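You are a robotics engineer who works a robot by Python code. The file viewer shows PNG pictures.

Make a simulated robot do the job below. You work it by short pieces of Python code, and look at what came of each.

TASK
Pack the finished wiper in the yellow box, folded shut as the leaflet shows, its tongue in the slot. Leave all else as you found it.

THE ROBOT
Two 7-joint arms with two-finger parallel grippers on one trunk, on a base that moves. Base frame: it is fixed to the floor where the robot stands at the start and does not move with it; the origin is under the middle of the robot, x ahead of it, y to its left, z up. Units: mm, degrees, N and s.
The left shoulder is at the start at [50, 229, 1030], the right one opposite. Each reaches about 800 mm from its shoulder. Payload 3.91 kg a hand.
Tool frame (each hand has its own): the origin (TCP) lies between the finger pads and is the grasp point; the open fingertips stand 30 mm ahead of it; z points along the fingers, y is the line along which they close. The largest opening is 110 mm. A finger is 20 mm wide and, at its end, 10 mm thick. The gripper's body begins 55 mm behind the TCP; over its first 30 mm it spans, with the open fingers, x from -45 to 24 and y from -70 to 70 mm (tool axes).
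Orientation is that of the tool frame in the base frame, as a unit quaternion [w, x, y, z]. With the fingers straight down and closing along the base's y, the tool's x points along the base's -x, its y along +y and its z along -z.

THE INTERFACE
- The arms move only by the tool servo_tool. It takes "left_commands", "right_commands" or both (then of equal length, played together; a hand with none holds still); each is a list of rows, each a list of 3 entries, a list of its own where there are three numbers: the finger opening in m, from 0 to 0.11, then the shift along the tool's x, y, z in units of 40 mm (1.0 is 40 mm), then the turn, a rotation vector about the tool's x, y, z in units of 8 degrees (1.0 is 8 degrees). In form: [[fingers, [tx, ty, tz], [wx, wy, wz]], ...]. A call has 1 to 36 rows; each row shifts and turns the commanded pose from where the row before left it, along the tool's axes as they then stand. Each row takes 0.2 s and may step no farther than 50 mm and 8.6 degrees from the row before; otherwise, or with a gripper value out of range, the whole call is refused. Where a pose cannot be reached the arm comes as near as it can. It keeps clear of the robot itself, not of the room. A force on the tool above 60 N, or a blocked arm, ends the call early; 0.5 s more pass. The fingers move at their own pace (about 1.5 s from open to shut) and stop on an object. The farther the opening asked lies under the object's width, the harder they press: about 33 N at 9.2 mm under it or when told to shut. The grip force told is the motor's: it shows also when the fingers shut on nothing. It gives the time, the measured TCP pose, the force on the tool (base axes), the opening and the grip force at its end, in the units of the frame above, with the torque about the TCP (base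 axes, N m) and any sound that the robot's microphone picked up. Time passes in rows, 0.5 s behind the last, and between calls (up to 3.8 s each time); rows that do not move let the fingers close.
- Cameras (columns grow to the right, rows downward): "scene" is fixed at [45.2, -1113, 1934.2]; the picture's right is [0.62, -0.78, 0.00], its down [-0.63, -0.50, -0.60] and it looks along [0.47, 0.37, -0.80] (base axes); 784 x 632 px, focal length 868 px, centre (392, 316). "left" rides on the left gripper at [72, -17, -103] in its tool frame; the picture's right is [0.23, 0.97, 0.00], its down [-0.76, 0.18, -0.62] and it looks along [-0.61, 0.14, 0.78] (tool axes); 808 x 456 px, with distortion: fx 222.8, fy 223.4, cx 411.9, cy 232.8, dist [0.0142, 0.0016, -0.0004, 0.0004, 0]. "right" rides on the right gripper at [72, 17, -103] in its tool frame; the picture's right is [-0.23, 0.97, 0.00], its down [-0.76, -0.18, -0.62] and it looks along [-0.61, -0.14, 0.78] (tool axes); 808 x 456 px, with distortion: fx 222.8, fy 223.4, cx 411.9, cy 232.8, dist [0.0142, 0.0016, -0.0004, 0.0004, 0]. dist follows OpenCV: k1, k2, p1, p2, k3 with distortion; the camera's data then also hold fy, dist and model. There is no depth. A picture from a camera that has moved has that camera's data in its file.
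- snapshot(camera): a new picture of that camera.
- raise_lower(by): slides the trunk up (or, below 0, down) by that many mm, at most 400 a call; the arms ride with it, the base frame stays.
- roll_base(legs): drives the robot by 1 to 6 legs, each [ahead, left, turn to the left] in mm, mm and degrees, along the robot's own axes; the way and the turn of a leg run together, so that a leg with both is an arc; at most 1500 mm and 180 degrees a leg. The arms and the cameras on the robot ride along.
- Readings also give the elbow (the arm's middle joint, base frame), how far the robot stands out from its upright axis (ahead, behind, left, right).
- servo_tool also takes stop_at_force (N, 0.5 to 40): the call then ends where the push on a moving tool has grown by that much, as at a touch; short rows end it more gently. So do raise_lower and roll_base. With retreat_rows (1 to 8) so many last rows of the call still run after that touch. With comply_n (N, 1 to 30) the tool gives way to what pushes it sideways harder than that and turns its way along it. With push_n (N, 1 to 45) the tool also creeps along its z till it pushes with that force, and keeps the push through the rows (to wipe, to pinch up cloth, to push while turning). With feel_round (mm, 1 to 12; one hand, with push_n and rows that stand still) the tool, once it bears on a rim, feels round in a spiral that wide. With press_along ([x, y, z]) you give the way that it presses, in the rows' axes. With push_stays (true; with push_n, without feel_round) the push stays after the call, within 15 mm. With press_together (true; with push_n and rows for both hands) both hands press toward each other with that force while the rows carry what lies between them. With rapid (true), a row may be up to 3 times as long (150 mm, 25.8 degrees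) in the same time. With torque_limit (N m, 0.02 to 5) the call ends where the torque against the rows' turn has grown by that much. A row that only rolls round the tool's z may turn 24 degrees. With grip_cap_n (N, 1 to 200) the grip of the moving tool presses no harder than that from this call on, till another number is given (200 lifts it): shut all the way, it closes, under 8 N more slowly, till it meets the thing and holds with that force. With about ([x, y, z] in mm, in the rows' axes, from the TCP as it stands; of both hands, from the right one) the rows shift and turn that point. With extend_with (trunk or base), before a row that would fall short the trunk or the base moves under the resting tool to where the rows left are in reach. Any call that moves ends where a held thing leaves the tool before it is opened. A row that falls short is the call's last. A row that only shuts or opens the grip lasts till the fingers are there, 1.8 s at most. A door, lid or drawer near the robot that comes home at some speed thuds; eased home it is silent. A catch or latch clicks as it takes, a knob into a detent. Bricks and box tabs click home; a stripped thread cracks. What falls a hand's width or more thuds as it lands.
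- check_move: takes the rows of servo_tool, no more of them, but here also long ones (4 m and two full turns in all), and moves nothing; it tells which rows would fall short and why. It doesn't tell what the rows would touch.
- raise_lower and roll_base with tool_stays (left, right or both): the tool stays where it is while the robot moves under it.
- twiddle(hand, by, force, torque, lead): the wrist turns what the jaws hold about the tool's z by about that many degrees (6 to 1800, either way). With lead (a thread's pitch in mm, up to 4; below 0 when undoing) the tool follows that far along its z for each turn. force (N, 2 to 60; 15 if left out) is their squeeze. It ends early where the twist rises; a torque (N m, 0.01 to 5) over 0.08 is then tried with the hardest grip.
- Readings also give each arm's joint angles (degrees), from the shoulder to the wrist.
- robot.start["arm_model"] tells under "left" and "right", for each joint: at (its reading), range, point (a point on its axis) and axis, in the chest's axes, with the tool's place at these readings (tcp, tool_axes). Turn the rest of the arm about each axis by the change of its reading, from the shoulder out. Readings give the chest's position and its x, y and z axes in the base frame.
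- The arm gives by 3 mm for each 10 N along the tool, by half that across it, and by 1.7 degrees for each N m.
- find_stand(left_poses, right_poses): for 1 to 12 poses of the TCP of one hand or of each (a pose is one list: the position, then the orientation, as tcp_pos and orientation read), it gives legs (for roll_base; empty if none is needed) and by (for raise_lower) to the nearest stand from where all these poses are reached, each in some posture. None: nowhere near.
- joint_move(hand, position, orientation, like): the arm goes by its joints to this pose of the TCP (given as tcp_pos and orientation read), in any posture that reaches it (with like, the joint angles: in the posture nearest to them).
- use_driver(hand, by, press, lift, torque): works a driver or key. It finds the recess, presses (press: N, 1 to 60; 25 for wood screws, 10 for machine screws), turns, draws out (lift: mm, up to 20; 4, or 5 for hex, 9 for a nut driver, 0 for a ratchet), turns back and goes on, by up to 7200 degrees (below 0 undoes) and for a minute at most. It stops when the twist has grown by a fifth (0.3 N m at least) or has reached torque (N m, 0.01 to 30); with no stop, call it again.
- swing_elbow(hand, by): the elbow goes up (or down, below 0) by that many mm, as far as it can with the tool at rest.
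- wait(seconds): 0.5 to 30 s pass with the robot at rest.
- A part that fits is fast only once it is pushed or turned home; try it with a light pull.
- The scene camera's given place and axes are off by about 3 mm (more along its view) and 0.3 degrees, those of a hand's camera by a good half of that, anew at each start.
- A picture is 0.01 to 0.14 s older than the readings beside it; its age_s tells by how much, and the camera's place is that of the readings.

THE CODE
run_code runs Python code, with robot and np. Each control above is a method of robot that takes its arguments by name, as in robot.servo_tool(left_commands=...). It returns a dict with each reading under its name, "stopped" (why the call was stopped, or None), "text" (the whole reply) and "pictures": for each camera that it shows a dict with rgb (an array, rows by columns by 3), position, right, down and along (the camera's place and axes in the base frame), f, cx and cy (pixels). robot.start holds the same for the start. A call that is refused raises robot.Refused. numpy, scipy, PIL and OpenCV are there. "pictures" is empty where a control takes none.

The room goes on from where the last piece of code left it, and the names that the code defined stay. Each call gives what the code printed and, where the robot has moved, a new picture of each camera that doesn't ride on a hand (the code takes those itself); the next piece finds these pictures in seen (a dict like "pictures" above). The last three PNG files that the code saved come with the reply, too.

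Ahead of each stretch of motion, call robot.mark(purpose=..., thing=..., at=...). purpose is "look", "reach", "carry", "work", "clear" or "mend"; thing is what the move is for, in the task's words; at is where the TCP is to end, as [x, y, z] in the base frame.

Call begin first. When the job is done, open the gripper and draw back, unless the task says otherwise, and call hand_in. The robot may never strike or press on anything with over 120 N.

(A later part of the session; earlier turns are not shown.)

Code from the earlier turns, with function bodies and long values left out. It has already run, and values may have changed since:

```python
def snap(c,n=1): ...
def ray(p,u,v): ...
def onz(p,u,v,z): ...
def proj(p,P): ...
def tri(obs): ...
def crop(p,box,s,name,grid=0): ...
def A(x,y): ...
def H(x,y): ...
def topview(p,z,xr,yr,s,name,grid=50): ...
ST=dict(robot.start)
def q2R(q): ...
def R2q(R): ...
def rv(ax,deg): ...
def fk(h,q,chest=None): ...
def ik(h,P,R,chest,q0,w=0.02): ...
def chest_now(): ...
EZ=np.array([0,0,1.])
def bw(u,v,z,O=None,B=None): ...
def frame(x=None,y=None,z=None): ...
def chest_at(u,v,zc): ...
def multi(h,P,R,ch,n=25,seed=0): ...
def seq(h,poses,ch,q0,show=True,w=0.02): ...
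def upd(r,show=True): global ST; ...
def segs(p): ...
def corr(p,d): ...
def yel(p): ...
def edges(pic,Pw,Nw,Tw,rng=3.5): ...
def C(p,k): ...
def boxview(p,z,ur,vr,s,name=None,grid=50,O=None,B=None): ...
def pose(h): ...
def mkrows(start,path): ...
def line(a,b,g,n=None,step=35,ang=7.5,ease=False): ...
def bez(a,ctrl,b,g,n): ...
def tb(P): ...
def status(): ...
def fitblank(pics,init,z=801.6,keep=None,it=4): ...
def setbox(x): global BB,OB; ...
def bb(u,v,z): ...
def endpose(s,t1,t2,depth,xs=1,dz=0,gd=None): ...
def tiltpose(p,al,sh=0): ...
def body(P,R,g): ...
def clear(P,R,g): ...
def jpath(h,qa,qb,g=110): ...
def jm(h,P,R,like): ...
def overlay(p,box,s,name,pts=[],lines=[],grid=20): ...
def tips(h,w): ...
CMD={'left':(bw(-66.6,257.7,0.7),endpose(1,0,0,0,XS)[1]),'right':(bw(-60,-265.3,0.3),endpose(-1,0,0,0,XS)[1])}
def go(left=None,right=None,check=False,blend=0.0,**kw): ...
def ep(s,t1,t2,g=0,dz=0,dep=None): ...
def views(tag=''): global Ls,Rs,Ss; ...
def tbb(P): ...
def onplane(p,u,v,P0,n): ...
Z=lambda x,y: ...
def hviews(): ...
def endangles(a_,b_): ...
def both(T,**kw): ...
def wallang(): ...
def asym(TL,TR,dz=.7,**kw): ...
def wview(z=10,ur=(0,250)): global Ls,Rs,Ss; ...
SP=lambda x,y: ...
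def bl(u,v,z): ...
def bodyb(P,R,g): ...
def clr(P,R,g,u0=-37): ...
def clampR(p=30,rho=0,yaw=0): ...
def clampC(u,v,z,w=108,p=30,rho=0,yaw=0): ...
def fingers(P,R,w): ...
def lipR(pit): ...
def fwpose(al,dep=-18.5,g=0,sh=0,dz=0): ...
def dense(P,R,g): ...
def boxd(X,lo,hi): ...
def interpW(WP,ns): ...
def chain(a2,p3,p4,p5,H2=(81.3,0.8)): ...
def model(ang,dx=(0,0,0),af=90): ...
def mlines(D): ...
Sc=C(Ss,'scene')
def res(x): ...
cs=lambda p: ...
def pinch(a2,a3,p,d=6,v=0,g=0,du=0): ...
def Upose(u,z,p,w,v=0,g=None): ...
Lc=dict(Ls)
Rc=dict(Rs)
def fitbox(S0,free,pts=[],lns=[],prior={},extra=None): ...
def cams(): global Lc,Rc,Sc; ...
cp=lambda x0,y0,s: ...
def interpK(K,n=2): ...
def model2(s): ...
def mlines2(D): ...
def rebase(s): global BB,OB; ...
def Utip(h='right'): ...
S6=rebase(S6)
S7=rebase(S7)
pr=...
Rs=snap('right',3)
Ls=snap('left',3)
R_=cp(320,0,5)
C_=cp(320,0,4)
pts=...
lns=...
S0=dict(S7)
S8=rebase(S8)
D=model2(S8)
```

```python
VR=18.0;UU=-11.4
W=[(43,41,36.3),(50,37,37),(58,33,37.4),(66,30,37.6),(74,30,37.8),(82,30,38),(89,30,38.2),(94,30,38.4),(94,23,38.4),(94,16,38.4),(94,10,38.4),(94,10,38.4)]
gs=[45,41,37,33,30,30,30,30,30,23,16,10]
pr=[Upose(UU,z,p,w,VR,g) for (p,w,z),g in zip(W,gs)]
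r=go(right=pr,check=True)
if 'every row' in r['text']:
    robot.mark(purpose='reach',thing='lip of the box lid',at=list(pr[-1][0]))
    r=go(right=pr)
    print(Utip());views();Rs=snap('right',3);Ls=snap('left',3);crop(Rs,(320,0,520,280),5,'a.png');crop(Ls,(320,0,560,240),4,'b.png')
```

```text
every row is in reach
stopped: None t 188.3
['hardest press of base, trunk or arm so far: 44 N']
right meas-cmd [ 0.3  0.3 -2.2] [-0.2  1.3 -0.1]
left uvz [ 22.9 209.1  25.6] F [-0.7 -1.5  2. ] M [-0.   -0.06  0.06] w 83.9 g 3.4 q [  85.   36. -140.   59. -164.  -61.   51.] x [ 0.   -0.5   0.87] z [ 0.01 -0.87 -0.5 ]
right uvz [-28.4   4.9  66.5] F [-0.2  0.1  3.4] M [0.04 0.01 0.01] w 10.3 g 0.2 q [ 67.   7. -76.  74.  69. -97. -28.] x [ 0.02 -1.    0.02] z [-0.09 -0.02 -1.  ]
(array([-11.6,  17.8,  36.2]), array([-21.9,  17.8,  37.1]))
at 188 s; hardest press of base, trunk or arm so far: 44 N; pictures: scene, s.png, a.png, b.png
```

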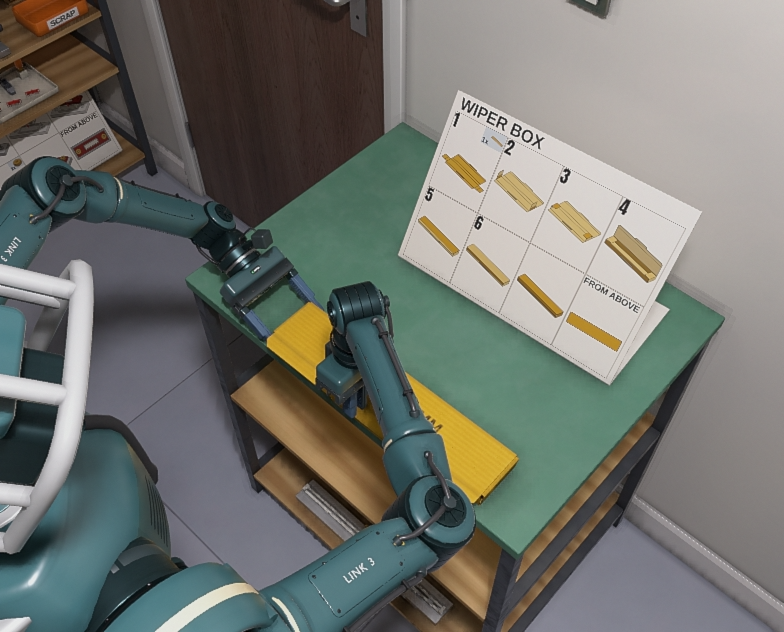

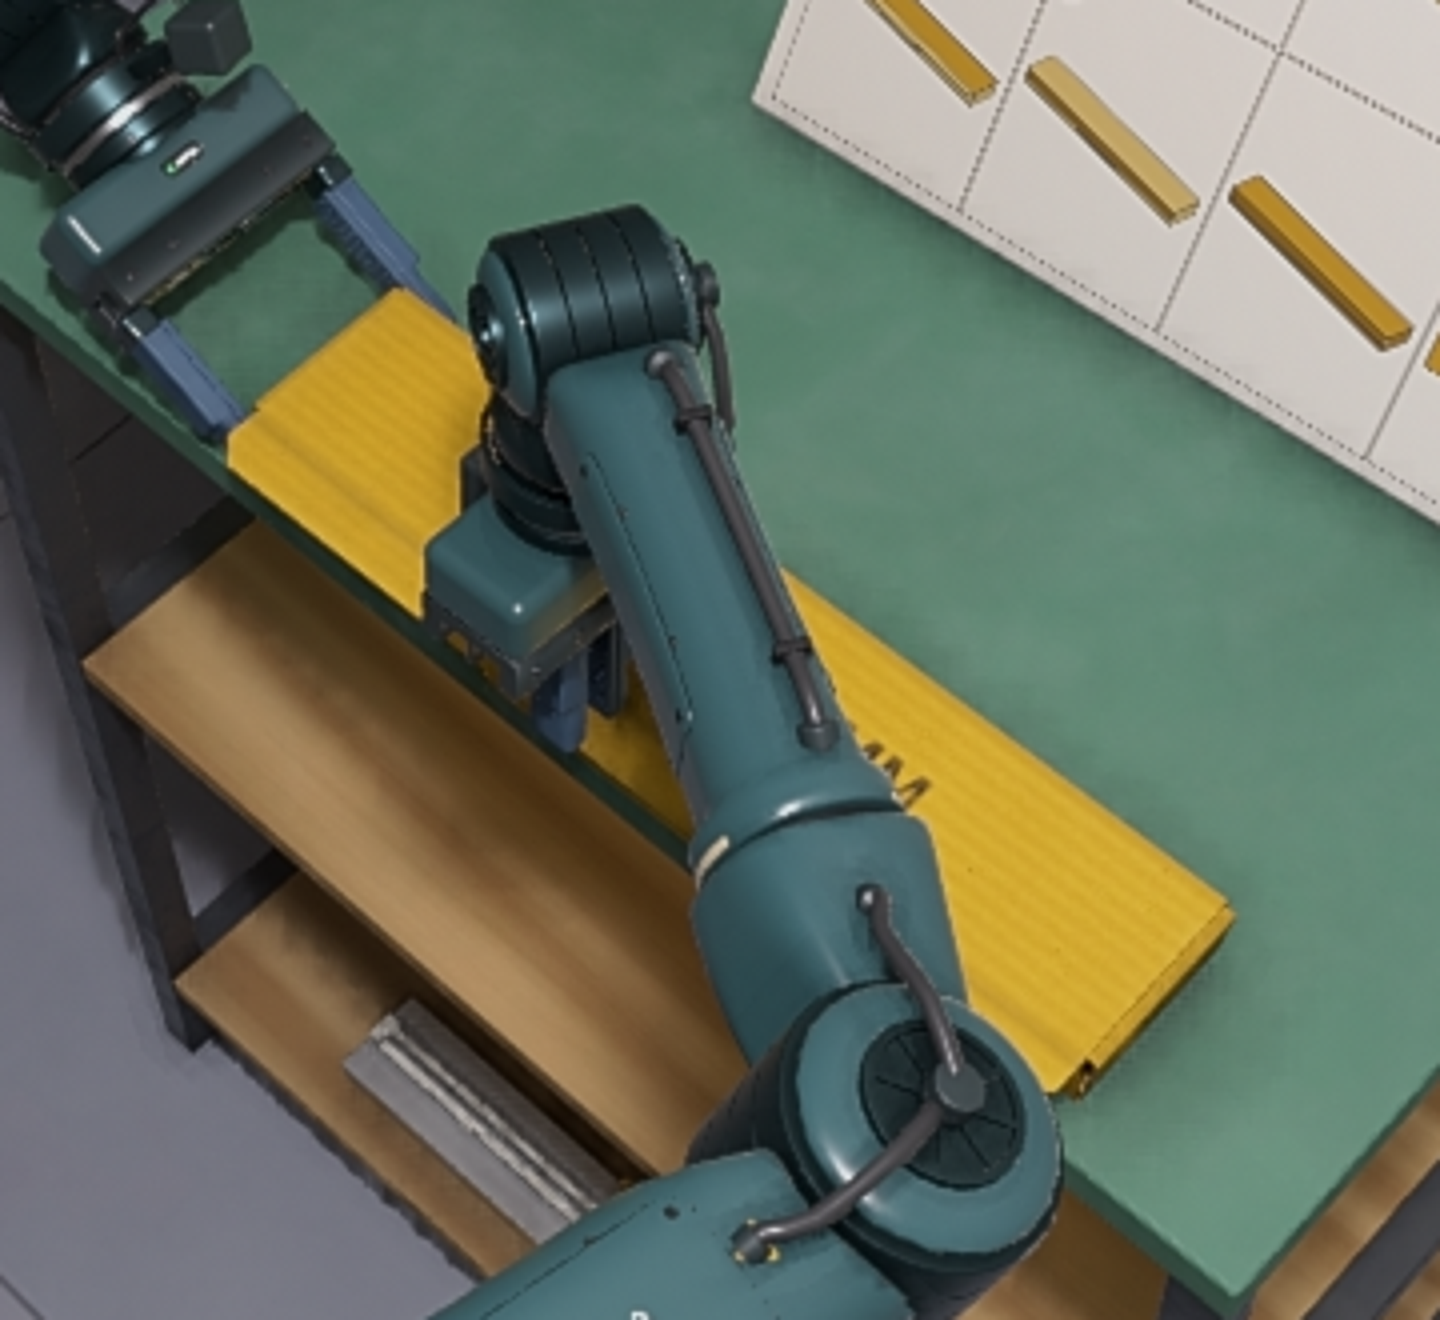

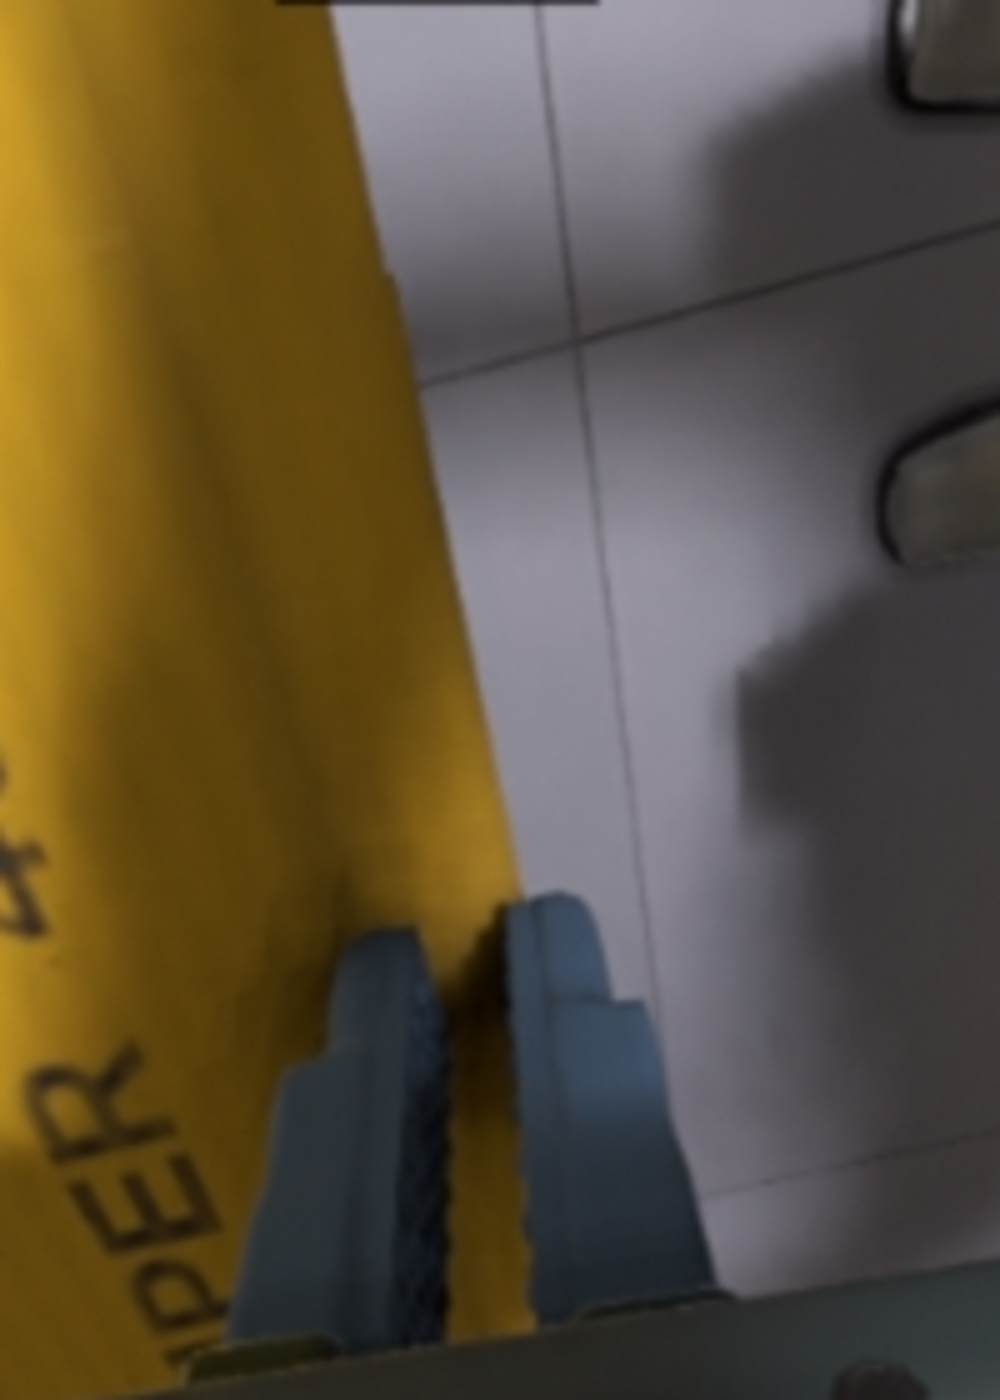

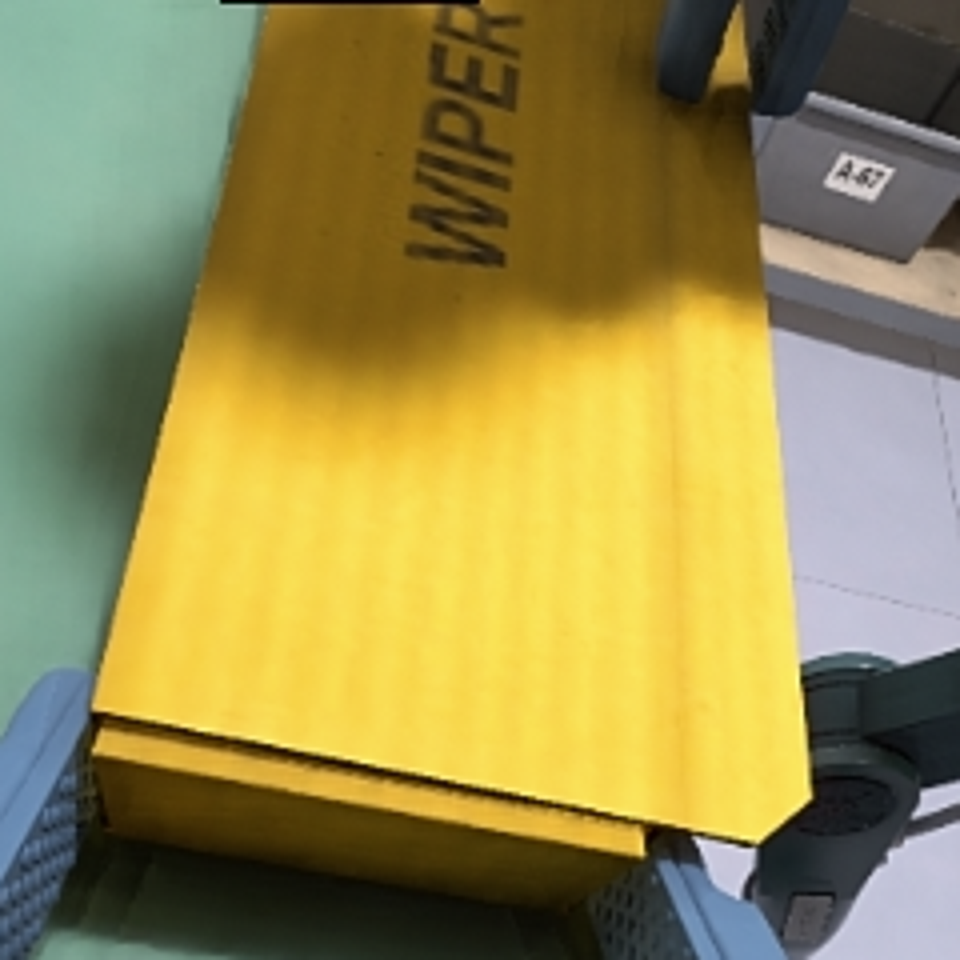

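```python
def Lpose(u,z,p,w,v=0,g=None):
    c,s=cs(p);return Upose(u+w*s,z+w*c,p,w,v,g)
def arc(f4,d,H4=(-4.2,34.9)):
    c,s=cs(f4);return H4[0]-d*c-0.8*s,H4[1]-d*s+0.8*c
pr=[Lpose(-19.5,39.0,94,7,VR,10),Lpose(-19.4,38,92,7,VR,6.8),Lpose(-19.3,35.5,87,7,VR,6.8)]
for f4,p,w,g,dz in[(10,81,7,6.8,0),(14,75,11,6.8,.5),(17,70,16,11,1),(20,66,21,16,1.4),(24,62,26,21,1.8),(28,58,30,26,2.2),(32,55,30,30,2.5)]:
    u,z=arc(f4,15.1);pr.append(Lpose(u,z-dz,p,w,VR,g))
robot.mark(purpose='work',thing='lip of the box lid',at=list(pr[-1][0]))
r=go(right=pr)
print(Utip());views();Rs=snap('right',3);Ls=snap('left',3);crop(Rs,(320,0,520,280),5,'a.png');crop(Ls,(320,0,560,240),4,'b.png')
```

```text
stopped: None t 190.7
['hardest press of base, trunk or arm so far: 44 N']
right meas-cmd [0.3 1.9 2.1] [-0.3  1.1 -0.4]
left uvz [ 22.6 209.3  25.4] F [0.1 0.1 0.3] M [ 0.03 -0.11  0.06] w 83.9 g 3.3 q [  85.   36. -140.   59. -164.  -61.   51.] x [-0.   -0.5   0.87] z [ 0.01 -0.87 -0.5 ]
right uvz [-36.5   6.3  60.4] F [-1.7 -2.2 11. ] M [0.05 0.01 0.05] w 29.6 g 0.1 q [ 64.  15. -89. 102.  30. -89.  -3.] x [ 0.01 -1.    0.02] z [ 0.56 -0.01 -0.83]
(array([ 7. , 19.2, 43.8]), array([-17.5,  19.3,  27.3]))
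at 191 s; hardest press of base, trunk or arm so far: 44 N; pictures: scene, s.png, a.png, b.png
```

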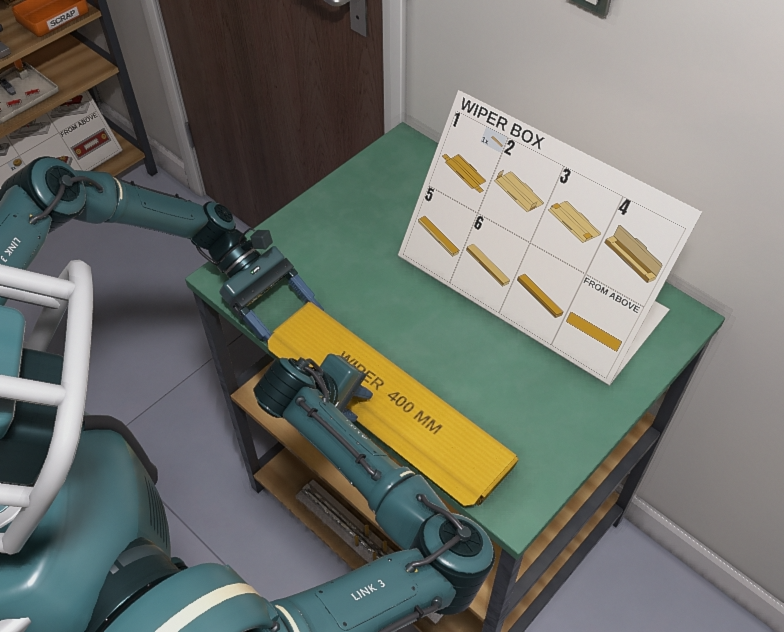

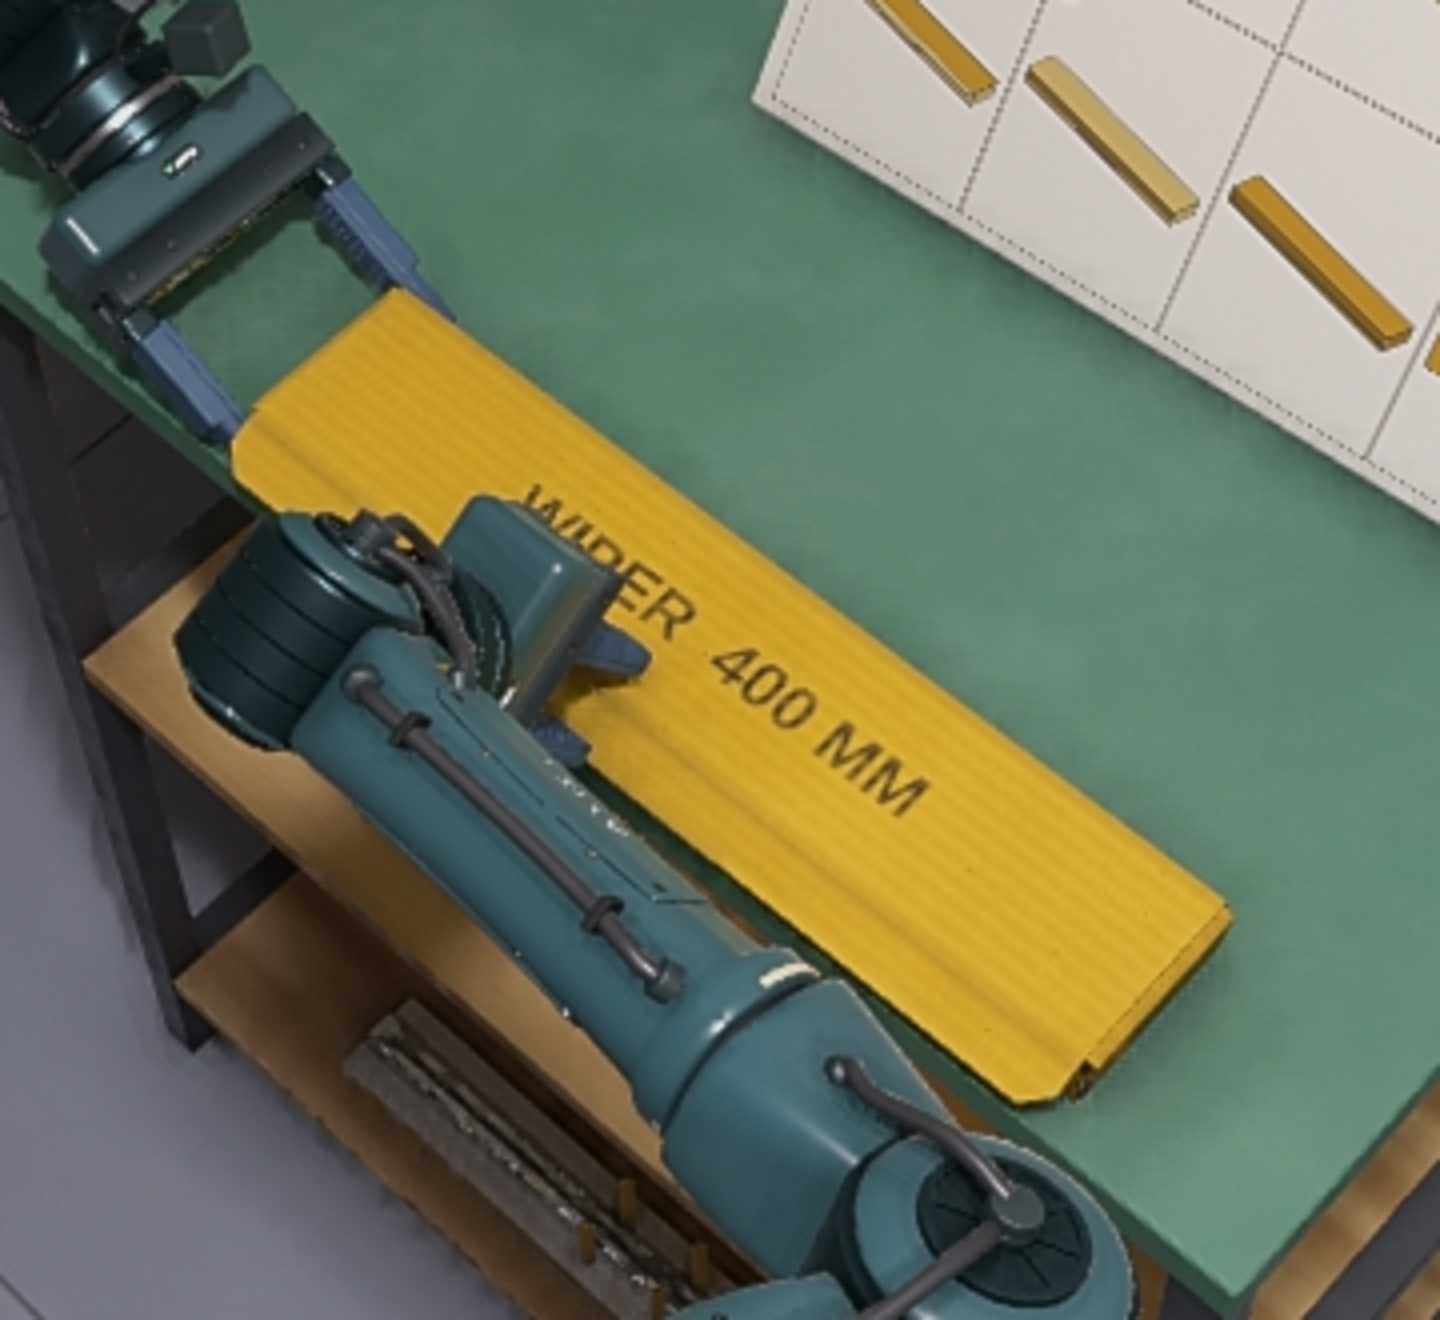

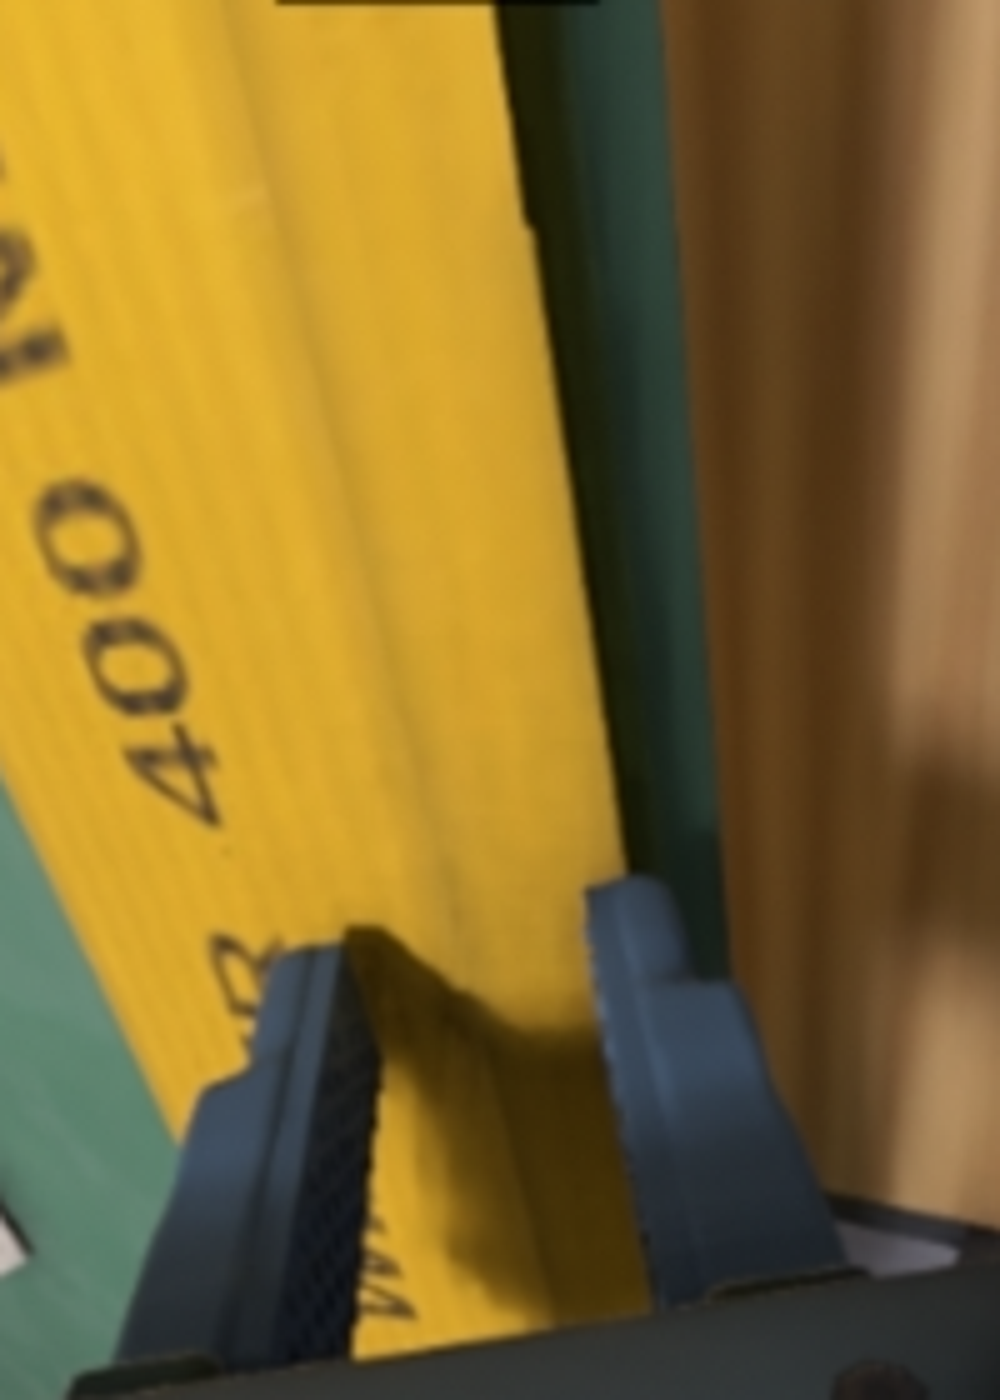

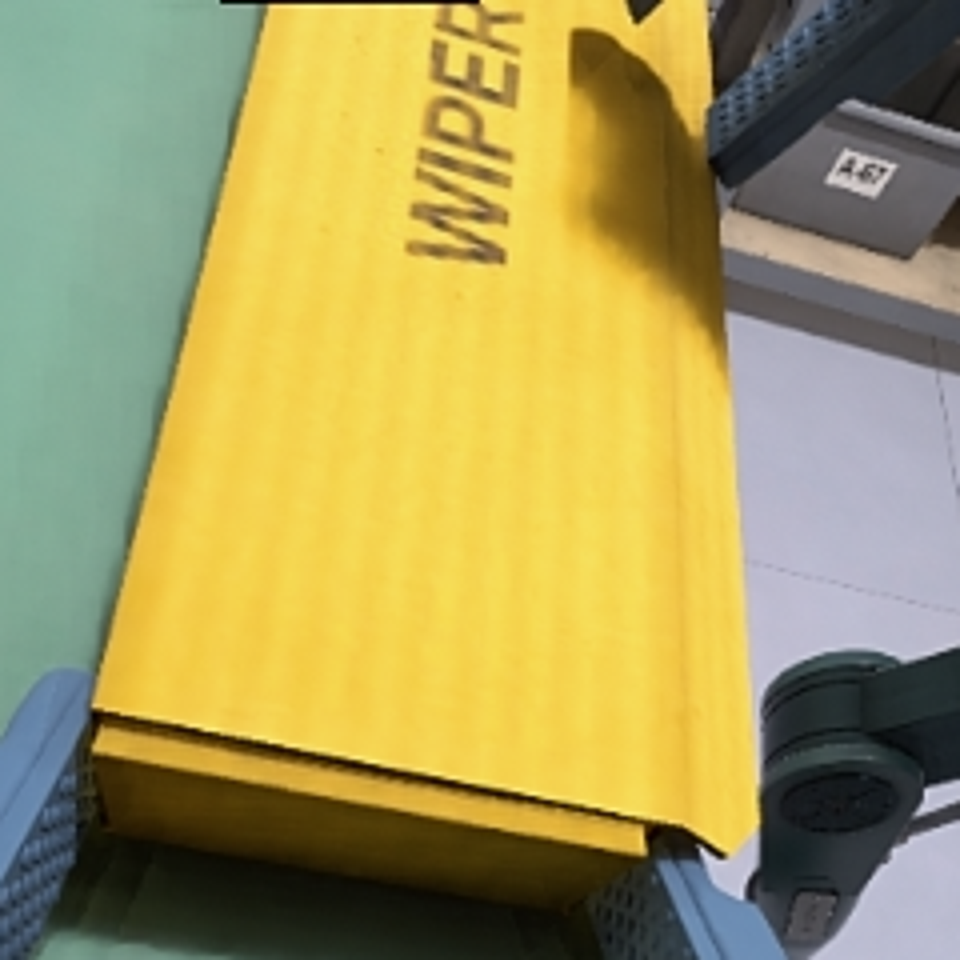

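```python
def holdL(u,v,z,w=52,p=42,rho=4.7):
    R=clampR(p,rho,0);return bb(u,v,z)-R@np.array([-10,-(w/2+10),30]),R,w
print(fingers(*CMD['left'],84),fingers(*pose('left'),84))
a=CMD['left'];d=tbb(a[0])
p1=(a[0]+1.5*BB[:,0],a[1],88)
p2=(a[0]+1.5*BB[:,0]+12*BB[:,1],a[1],88)
p3=(a[0]+1.5*BB[:,0]+26*BB[:,1]+2*EZ,a[1],88)
top=holdL(76,77,42)
mid=bez(p3,[p3[0]+14*BB[:,1]+45*EZ,p3[0]+0*BB[:,1]+75*EZ,top[0]+40*BB[:,1]+30*EZ],top,52,9)
mid=[(m[0],m[1],g) for m,g in zip(mid,[88,88,88,80,66,52,52,52,52])]
pl=[p1,p1,p2,p3]+mid
for p in pl: print(p[2],[f.tolist() for f in fingers(*p)])
r=go(left=pl+[holdL(76,75.5,31.5)],check=True)
Q=seq('left',[p[:2] for p in pl],chest_now(),ST['left_joint angles'])
```

```text
[array([[ 84., 189.,  20.],
       [ 84., 199.,   2.],
       [ 94., 199.,   2.]]), array([[ -0., 190.,  19.],
       [ -0., 200.,   2.],
       [-10., 201.,   2.]])] [array([[ 84., 190.,  20.],
       [ 84., 200.,   2.],
       [ 94., 200.,   2.]]), array([[ -0., 191.,  19.],
       [ -0., 201.,   1.],
       [-10., 201.,   1.]])]
88 [[[87.0, 189.0, 20.0], [87.0, 199.0, 2.0], [97.0, 199.0, 2.0]], [[-1.0, 191.0, 19.0], [-1.0, 200.0, 2.0], [-11.0, 201.0, 2.0]]]
88 [[[87.0, 189.0, 20.0], [87.0, 199.0, 2.0], [97.0, 199.0, 2.0]], [[-1.0, 191.0, 19.0], [-1.0, 200.0, 2.0], [-11.0, 201.0, 2.0]]]
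88 [[[87.0, 201.0, 20.0], [87.0, 211.0, 2.0], [97.0, 211.0, 2.0]], [[-1.0, 203.0, 19.0], [-1.0, 212.0, 2.0], [-11.0, 213.0, 2.0]]]
88 [[[87.0, 215.0, 22.0], [87.0, 225.0, 4.0], [97.0, 225.0, 4.0]], [[-1.0, 217.0, 21.0], [-1.0, 226.0, 4.0], [-11.0, 227.0, 4.0]]]
88 [[[87.0, 219.0, 34.0], [87.0, 229.0, 17.0], [97.0, 229.0, 17.0]], [[-1.0, 220.0, 34.0], [-1.0, 230.0, 17.0], [-11.0, 230.0, 17.0]]]
88 [[[87.0, 218.0, 53.0], [87.0, 229.0, 36.0], [97.0, 229.0, 36.0]], [[-1.0, 218.0, 54.0], [-1.0, 229.0, 37.0], [-11.0, 229.0, 37.0]]]
88 [[[87.0, 203.0, 71.0], [87.0, 214.0, 54.0], [97.0, 214.0, 54.0]], [[-1.0, 202.0, 72.0], [-1.0, 213.0, 56.0], [-11.0, 213.0, 56.0]]]
80 [[[83.0, 176.0, 79.0], [82.0, 187.0, 63.0], [92.0, 188.0, 63.0]], [[3.0, 175.0, 82.0], [2.0, 186.0, 65.0], [-8.0, 186.0, 65.0]]]
66 [[[75.0, 146.0, 81.0], [75.0, 158.0, 65.0], [85.0, 158.0, 65.0]], [[9.0, 145.0, 84.0], [9.0, 157.0, 67.0], [-1.0, 156.0, 68.0]]]
52 [[[68.0, 118.0, 79.0], [67.0, 130.0, 63.0], [77.0, 130.0, 63.0]], [[16.0, 116.0, 81.0], [15.0, 128.0, 65.0], [5.0, 128.0, 66.0]]]
52 [[[68.0, 93.0, 73.0], [67.0, 106.0, 57.0], [77.0, 106.0, 57.0]], [[16.0, 91.0, 75.0], [15.0, 104.0, 60.0], [5.0, 103.0, 60.0]]]
52 [[[68.0, 75.0, 65.0], [66.0, 87.0, 50.0], [76.0, 88.0, 50.0]], [[16.0, 72.0, 68.0], [14.0, 85.0, 53.0], [4.0, 85.0, 53.0]]]
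52 [[[68.0, 63.0, 57.0], [66.0, 76.0, 43.0], [76.0, 77.0, 42.0]], [[16.0, 60.0, 61.0], [14.0, 74.0, 46.0], [4.0, 73.0, 46.0]]]
left hand would fall short: row 7 (row 7: joint 3, 5 at its end (1 is at the shoulder); short by 24.0 mm and 2.0 degrees; another posture of the arm reaches the last pose; with extend_with the robot looks for a place from which the rows are in reach)
[  85.   36. -140.   58. -164.  -62.   51.] 0.0 elbow [-196.  397.  326.]
[  85.   36. -140.   58. -164.  -62.   51.] 0.0 elbow [-196.  397.  326.]
[  85.   36. -140.   57. -164.  -63.   51.] 0.0 elbow [-198.  400.  325.]
[  85.   37. -141.   55. -164.  -65.   51.] 0.0 elbow [-200.  403.  326.]
[  89.   38. -144.   58. -164.  -64.   52.] 0.0 elbow [-201.  407.  342.]
[  94.   38. -147.   63. -164.  -62.   54.] 0.0 elbow [-203.  411.  364.]
[  97.   38. -147.   67. -164.  -59.   56.] 7.6 elbow [-202.  409.  379.]
[ 100.   36. -147.   71. -164.  -54.   59.] 9.2 elbow [-198.  402.  391.]
[ 102.   34. -147.   75. -164.  -49.   62.] 6.5 elbow [-191.  390.  401.]
[ 103.   31. -147.   77. -164.  -45.   65.] 1.9 elbow [-183.  375.  408.]
[ 103.   27. -147.   78. -163.  -42.   67.] 0.0 elbow [-175.  358.  410.]
[ 102.   24. -147.   78. -163.  -39.   69.] 0.0 elbow [-168.  344.  409.]
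[ 102.   22. -147.   77. -163.  -37.   70.] 0.0 elbow [-164.  333.  407.]
at 191 s; hardest press of base, trunk or arm so far: 44 N; pictures: scene
```

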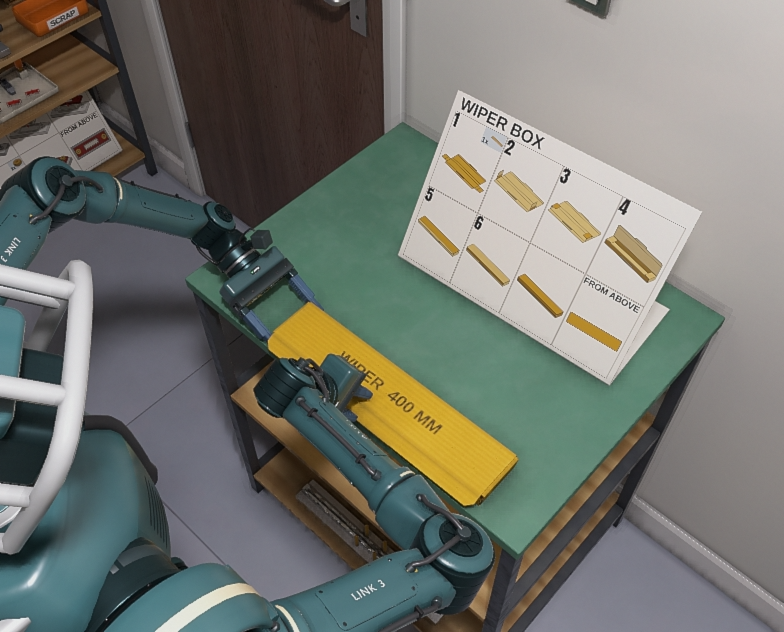

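```python
def holdL(u,v,z,w=52,p=42,rho=4.7,yaw=0):
    R=clampR(p,rho,yaw);return bb(u,v,z)-R@np.array([-10,-(w/2+10),30]),R,w
def mkpath(top):
    mid=bez(p3,[p3[0]+10*BB[:,1]+42*EZ,p3[0]-5*BB[:,1]+62*EZ,top[0]+40*BB[:,1]+22*EZ],top,52,9)
    return [p1,p1,p2,p3]+[(m[0],m[1],g) for m,g in zip(mid,[88,88,88,80,66,52,52,52,52])]
for p in (35,42,55,65):
  for yaw in (-10,0,10,20):
    top=holdL(76,77,42,p=p,yaw=yaw);pl=mkpath(top)
    Q=np.array(seq('left',[x[:2] for x in pl],chest_now(),ST['left_joint angles'],show=False))
    e=max(np.linalg.norm(fk('left',q,chest_now())[0]-x[0]) for q,x in zip(Q,pl))
    print(p,yaw,round(e,1),Q[-1].round(0),Q[:,2].min().round(0),Q[:,4].min().round(0))
```

```text
35 -10 0.0 [  95.   21. -145.   65. -163.  -55.   63.] -147.0 -164.0
35 0 0.0 [  97.   26. -143.   75. -160.  -41.   64.] -146.0 -164.0
35 10 0.0 [  98.   29. -140.   84. -156.  -28.   64.] -145.0 -164.0
35 20 0.0 [  95.   33. -134.   91. -152.  -13.   63.] -144.0 -164.0
42 -10 6.0 [  98.   19. -147.   68. -164.  -49.   66.] -147.0 -164.0
42 0 3.0 [ 102.   22. -147.   77. -163.  -37.   70.] -147.0 -164.0
42 10 0.1 [ 103.   24. -146.   85. -158.  -25.   71.] -147.0 -164.0
42 20 0.0 [ 103.   27. -142.   91. -153.  -12.   71.] -146.0 -164.0
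55 -10 22.5 [ 101.   18. -147.   76. -164.  -36.   66.] -147.0 -164.0
55 0 17.7 [ 103.   19. -147.   82. -164.  -27.   73.] -147.0 -164.0
55 10 13.3 [ 105.   19. -147.   87. -164.  -18.   81.] -147.0 -164.0
55 20 9.9 [ 107.   19. -147.   91. -164.   -9.   90.] -147.0 -164.0
65 -10 34.7 [ 103.   17. -147.   83. -164.  -24.   66.] -147.0 -164.0
65 0 30.4 [ 104.   17. -147.   87. -164.  -17.   74.] -147.0 -164.0
65 10 26.7 [ 105.   17. -147.   90. -164.  -11.   82.] -147.0 -164.0
65 20 23.9 [ 106.   17. -147.   93. -164.   -5.   91.] -147.0 -164.0
at 191 s; hardest press of base, trunk or arm so far: 44 N; pictures: none, as the robot has not moved
```

```python
HL=lambda u,v,z,rho=4.5:holdL(u,v,z,p=35,yaw=10,rho=rho)
top=HL(76,85,42);pl=mkpath(top)
for p in pl[3:]: print(p[2],[f.tolist() for f in fingers(*p)])
r=go(left=pl+[HL(76,83.5,31)],check=True)
if 'every row' in r['text']:
    robot.mark(purpose='reach',thing='lid of the yellow box',at=list(top[0]))
    r=go(left=pl)
    print(Utip(),fingers(*pose('left'),ST['left_width']));views();Rs=snap('right',3);Ls=snap('left',3);crop(Rs,(320,0,520,280),5,'a.png');crop(Ls,(280,0,600,280),4,'b.png')
```

```text
88 [[[87.0, 215.0, 22.0], [87.0, 225.0, 4.0], [97.0, 225.0, 4.0]], [[-1.0, 217.0, 21.0], [-1.0, 226.0, 4.0], [-11.0, 227.0, 4.0]]]
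88 [[[88.0, 219.0, 34.0], [88.0, 229.0, 16.0], [98.0, 229.0, 16.0]], [[-0.0, 218.0, 34.0], [-0.0, 228.0, 17.0], [-10.0, 228.0, 17.0]]]
88 [[[88.0, 217.0, 51.0], [88.0, 227.0, 34.0], [98.0, 228.0, 34.0]], [[1.0, 214.0, 52.0], [-0.0, 224.0, 35.0], [-10.0, 223.0, 35.0]]]
88 [[[88.0, 201.0, 66.0], [87.0, 211.0, 49.0], [97.0, 212.0, 49.0]], [[1.0, 195.0, 68.0], [-0.0, 206.0, 51.0], [-10.0, 205.0, 51.0]]]
80 [[[84.0, 176.0, 73.0], [83.0, 187.0, 56.0], [93.0, 188.0, 56.0]], [[4.0, 169.0, 75.0], [3.0, 180.0, 58.0], [-7.0, 179.0, 58.0]]]
66 [[[77.0, 149.0, 75.0], [75.0, 160.0, 58.0], [85.0, 161.0, 58.0]], [[11.0, 141.0, 77.0], [9.0, 152.0, 60.0], [-1.0, 151.0, 61.0]]]
52 [[[69.0, 122.0, 74.0], [67.0, 133.0, 57.0], [77.0, 134.0, 56.0]], [[18.0, 115.0, 76.0], [16.0, 126.0, 59.0], [6.0, 124.0, 60.0]]]
52 [[[69.0, 100.0, 70.0], [67.0, 111.0, 53.0], [76.0, 112.0, 53.0]], [[18.0, 91.0, 72.0], [15.0, 102.0, 56.0], [5.0, 100.0, 56.0]]]
52 [[[69.0, 83.0, 65.0], [66.0, 94.0, 48.0], [76.0, 95.0, 47.0]], [[18.0, 73.0, 68.0], [15.0, 84.0, 51.0], [6.0, 82.0, 52.0]]]
52 [[[70.0, 72.0, 59.0], [66.0, 83.0, 43.0], [76.0, 85.0, 42.0]], [[19.0, 61.0, 62.0], [16.0, 72.0, 46.0], [6.0, 69.0, 47.0]]]
every row is in reach
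stopped: None t 193.7
['hardest press of base, trunk or arm so far: 44 N']
left meas-cmd [ -1.1  18.1 -14.3] [ 2.7 -1.9 -0.2]
left uvz [ 21.1 101.7  55.4] F [  4.1  27.5 -27.4] M [ 0.71 -0.94 -0.58] w 85.4 g 29.2 q [  98.   32. -142.   84. -158.  -27.   62.] x [ 0.16 -0.58  0.8 ] z [ 0.18 -0.78 -0.61]
right uvz [-36.3  -2.4  70. ] F [ -5.6 -24.   32.5] M [-0.09 -0.94 -0.74] w 32.7 g 7.2 q [ 64.  15. -89. 104.  28. -91.  -1.] x [-0.03 -1.    0.02] z [ 0.59 -0.04 -0.8 ]
(array([ 8.9,  9.2, 55.7]), array([-17.3,  10.1,  36.2])) [array([[ 86.,  94.,  44.],
       [ 83., 106.,  28.],
       [ 93., 108.,  28.]]), array([[  2.,  75.,  46.],
       [ -1.,  87.,  30.],
       [-10.,  85.,  30.]])]
at 194 s; hardest press of base, trunk or arm so far: 44 N; pictures: scene, s.png, a.png, b.png
```

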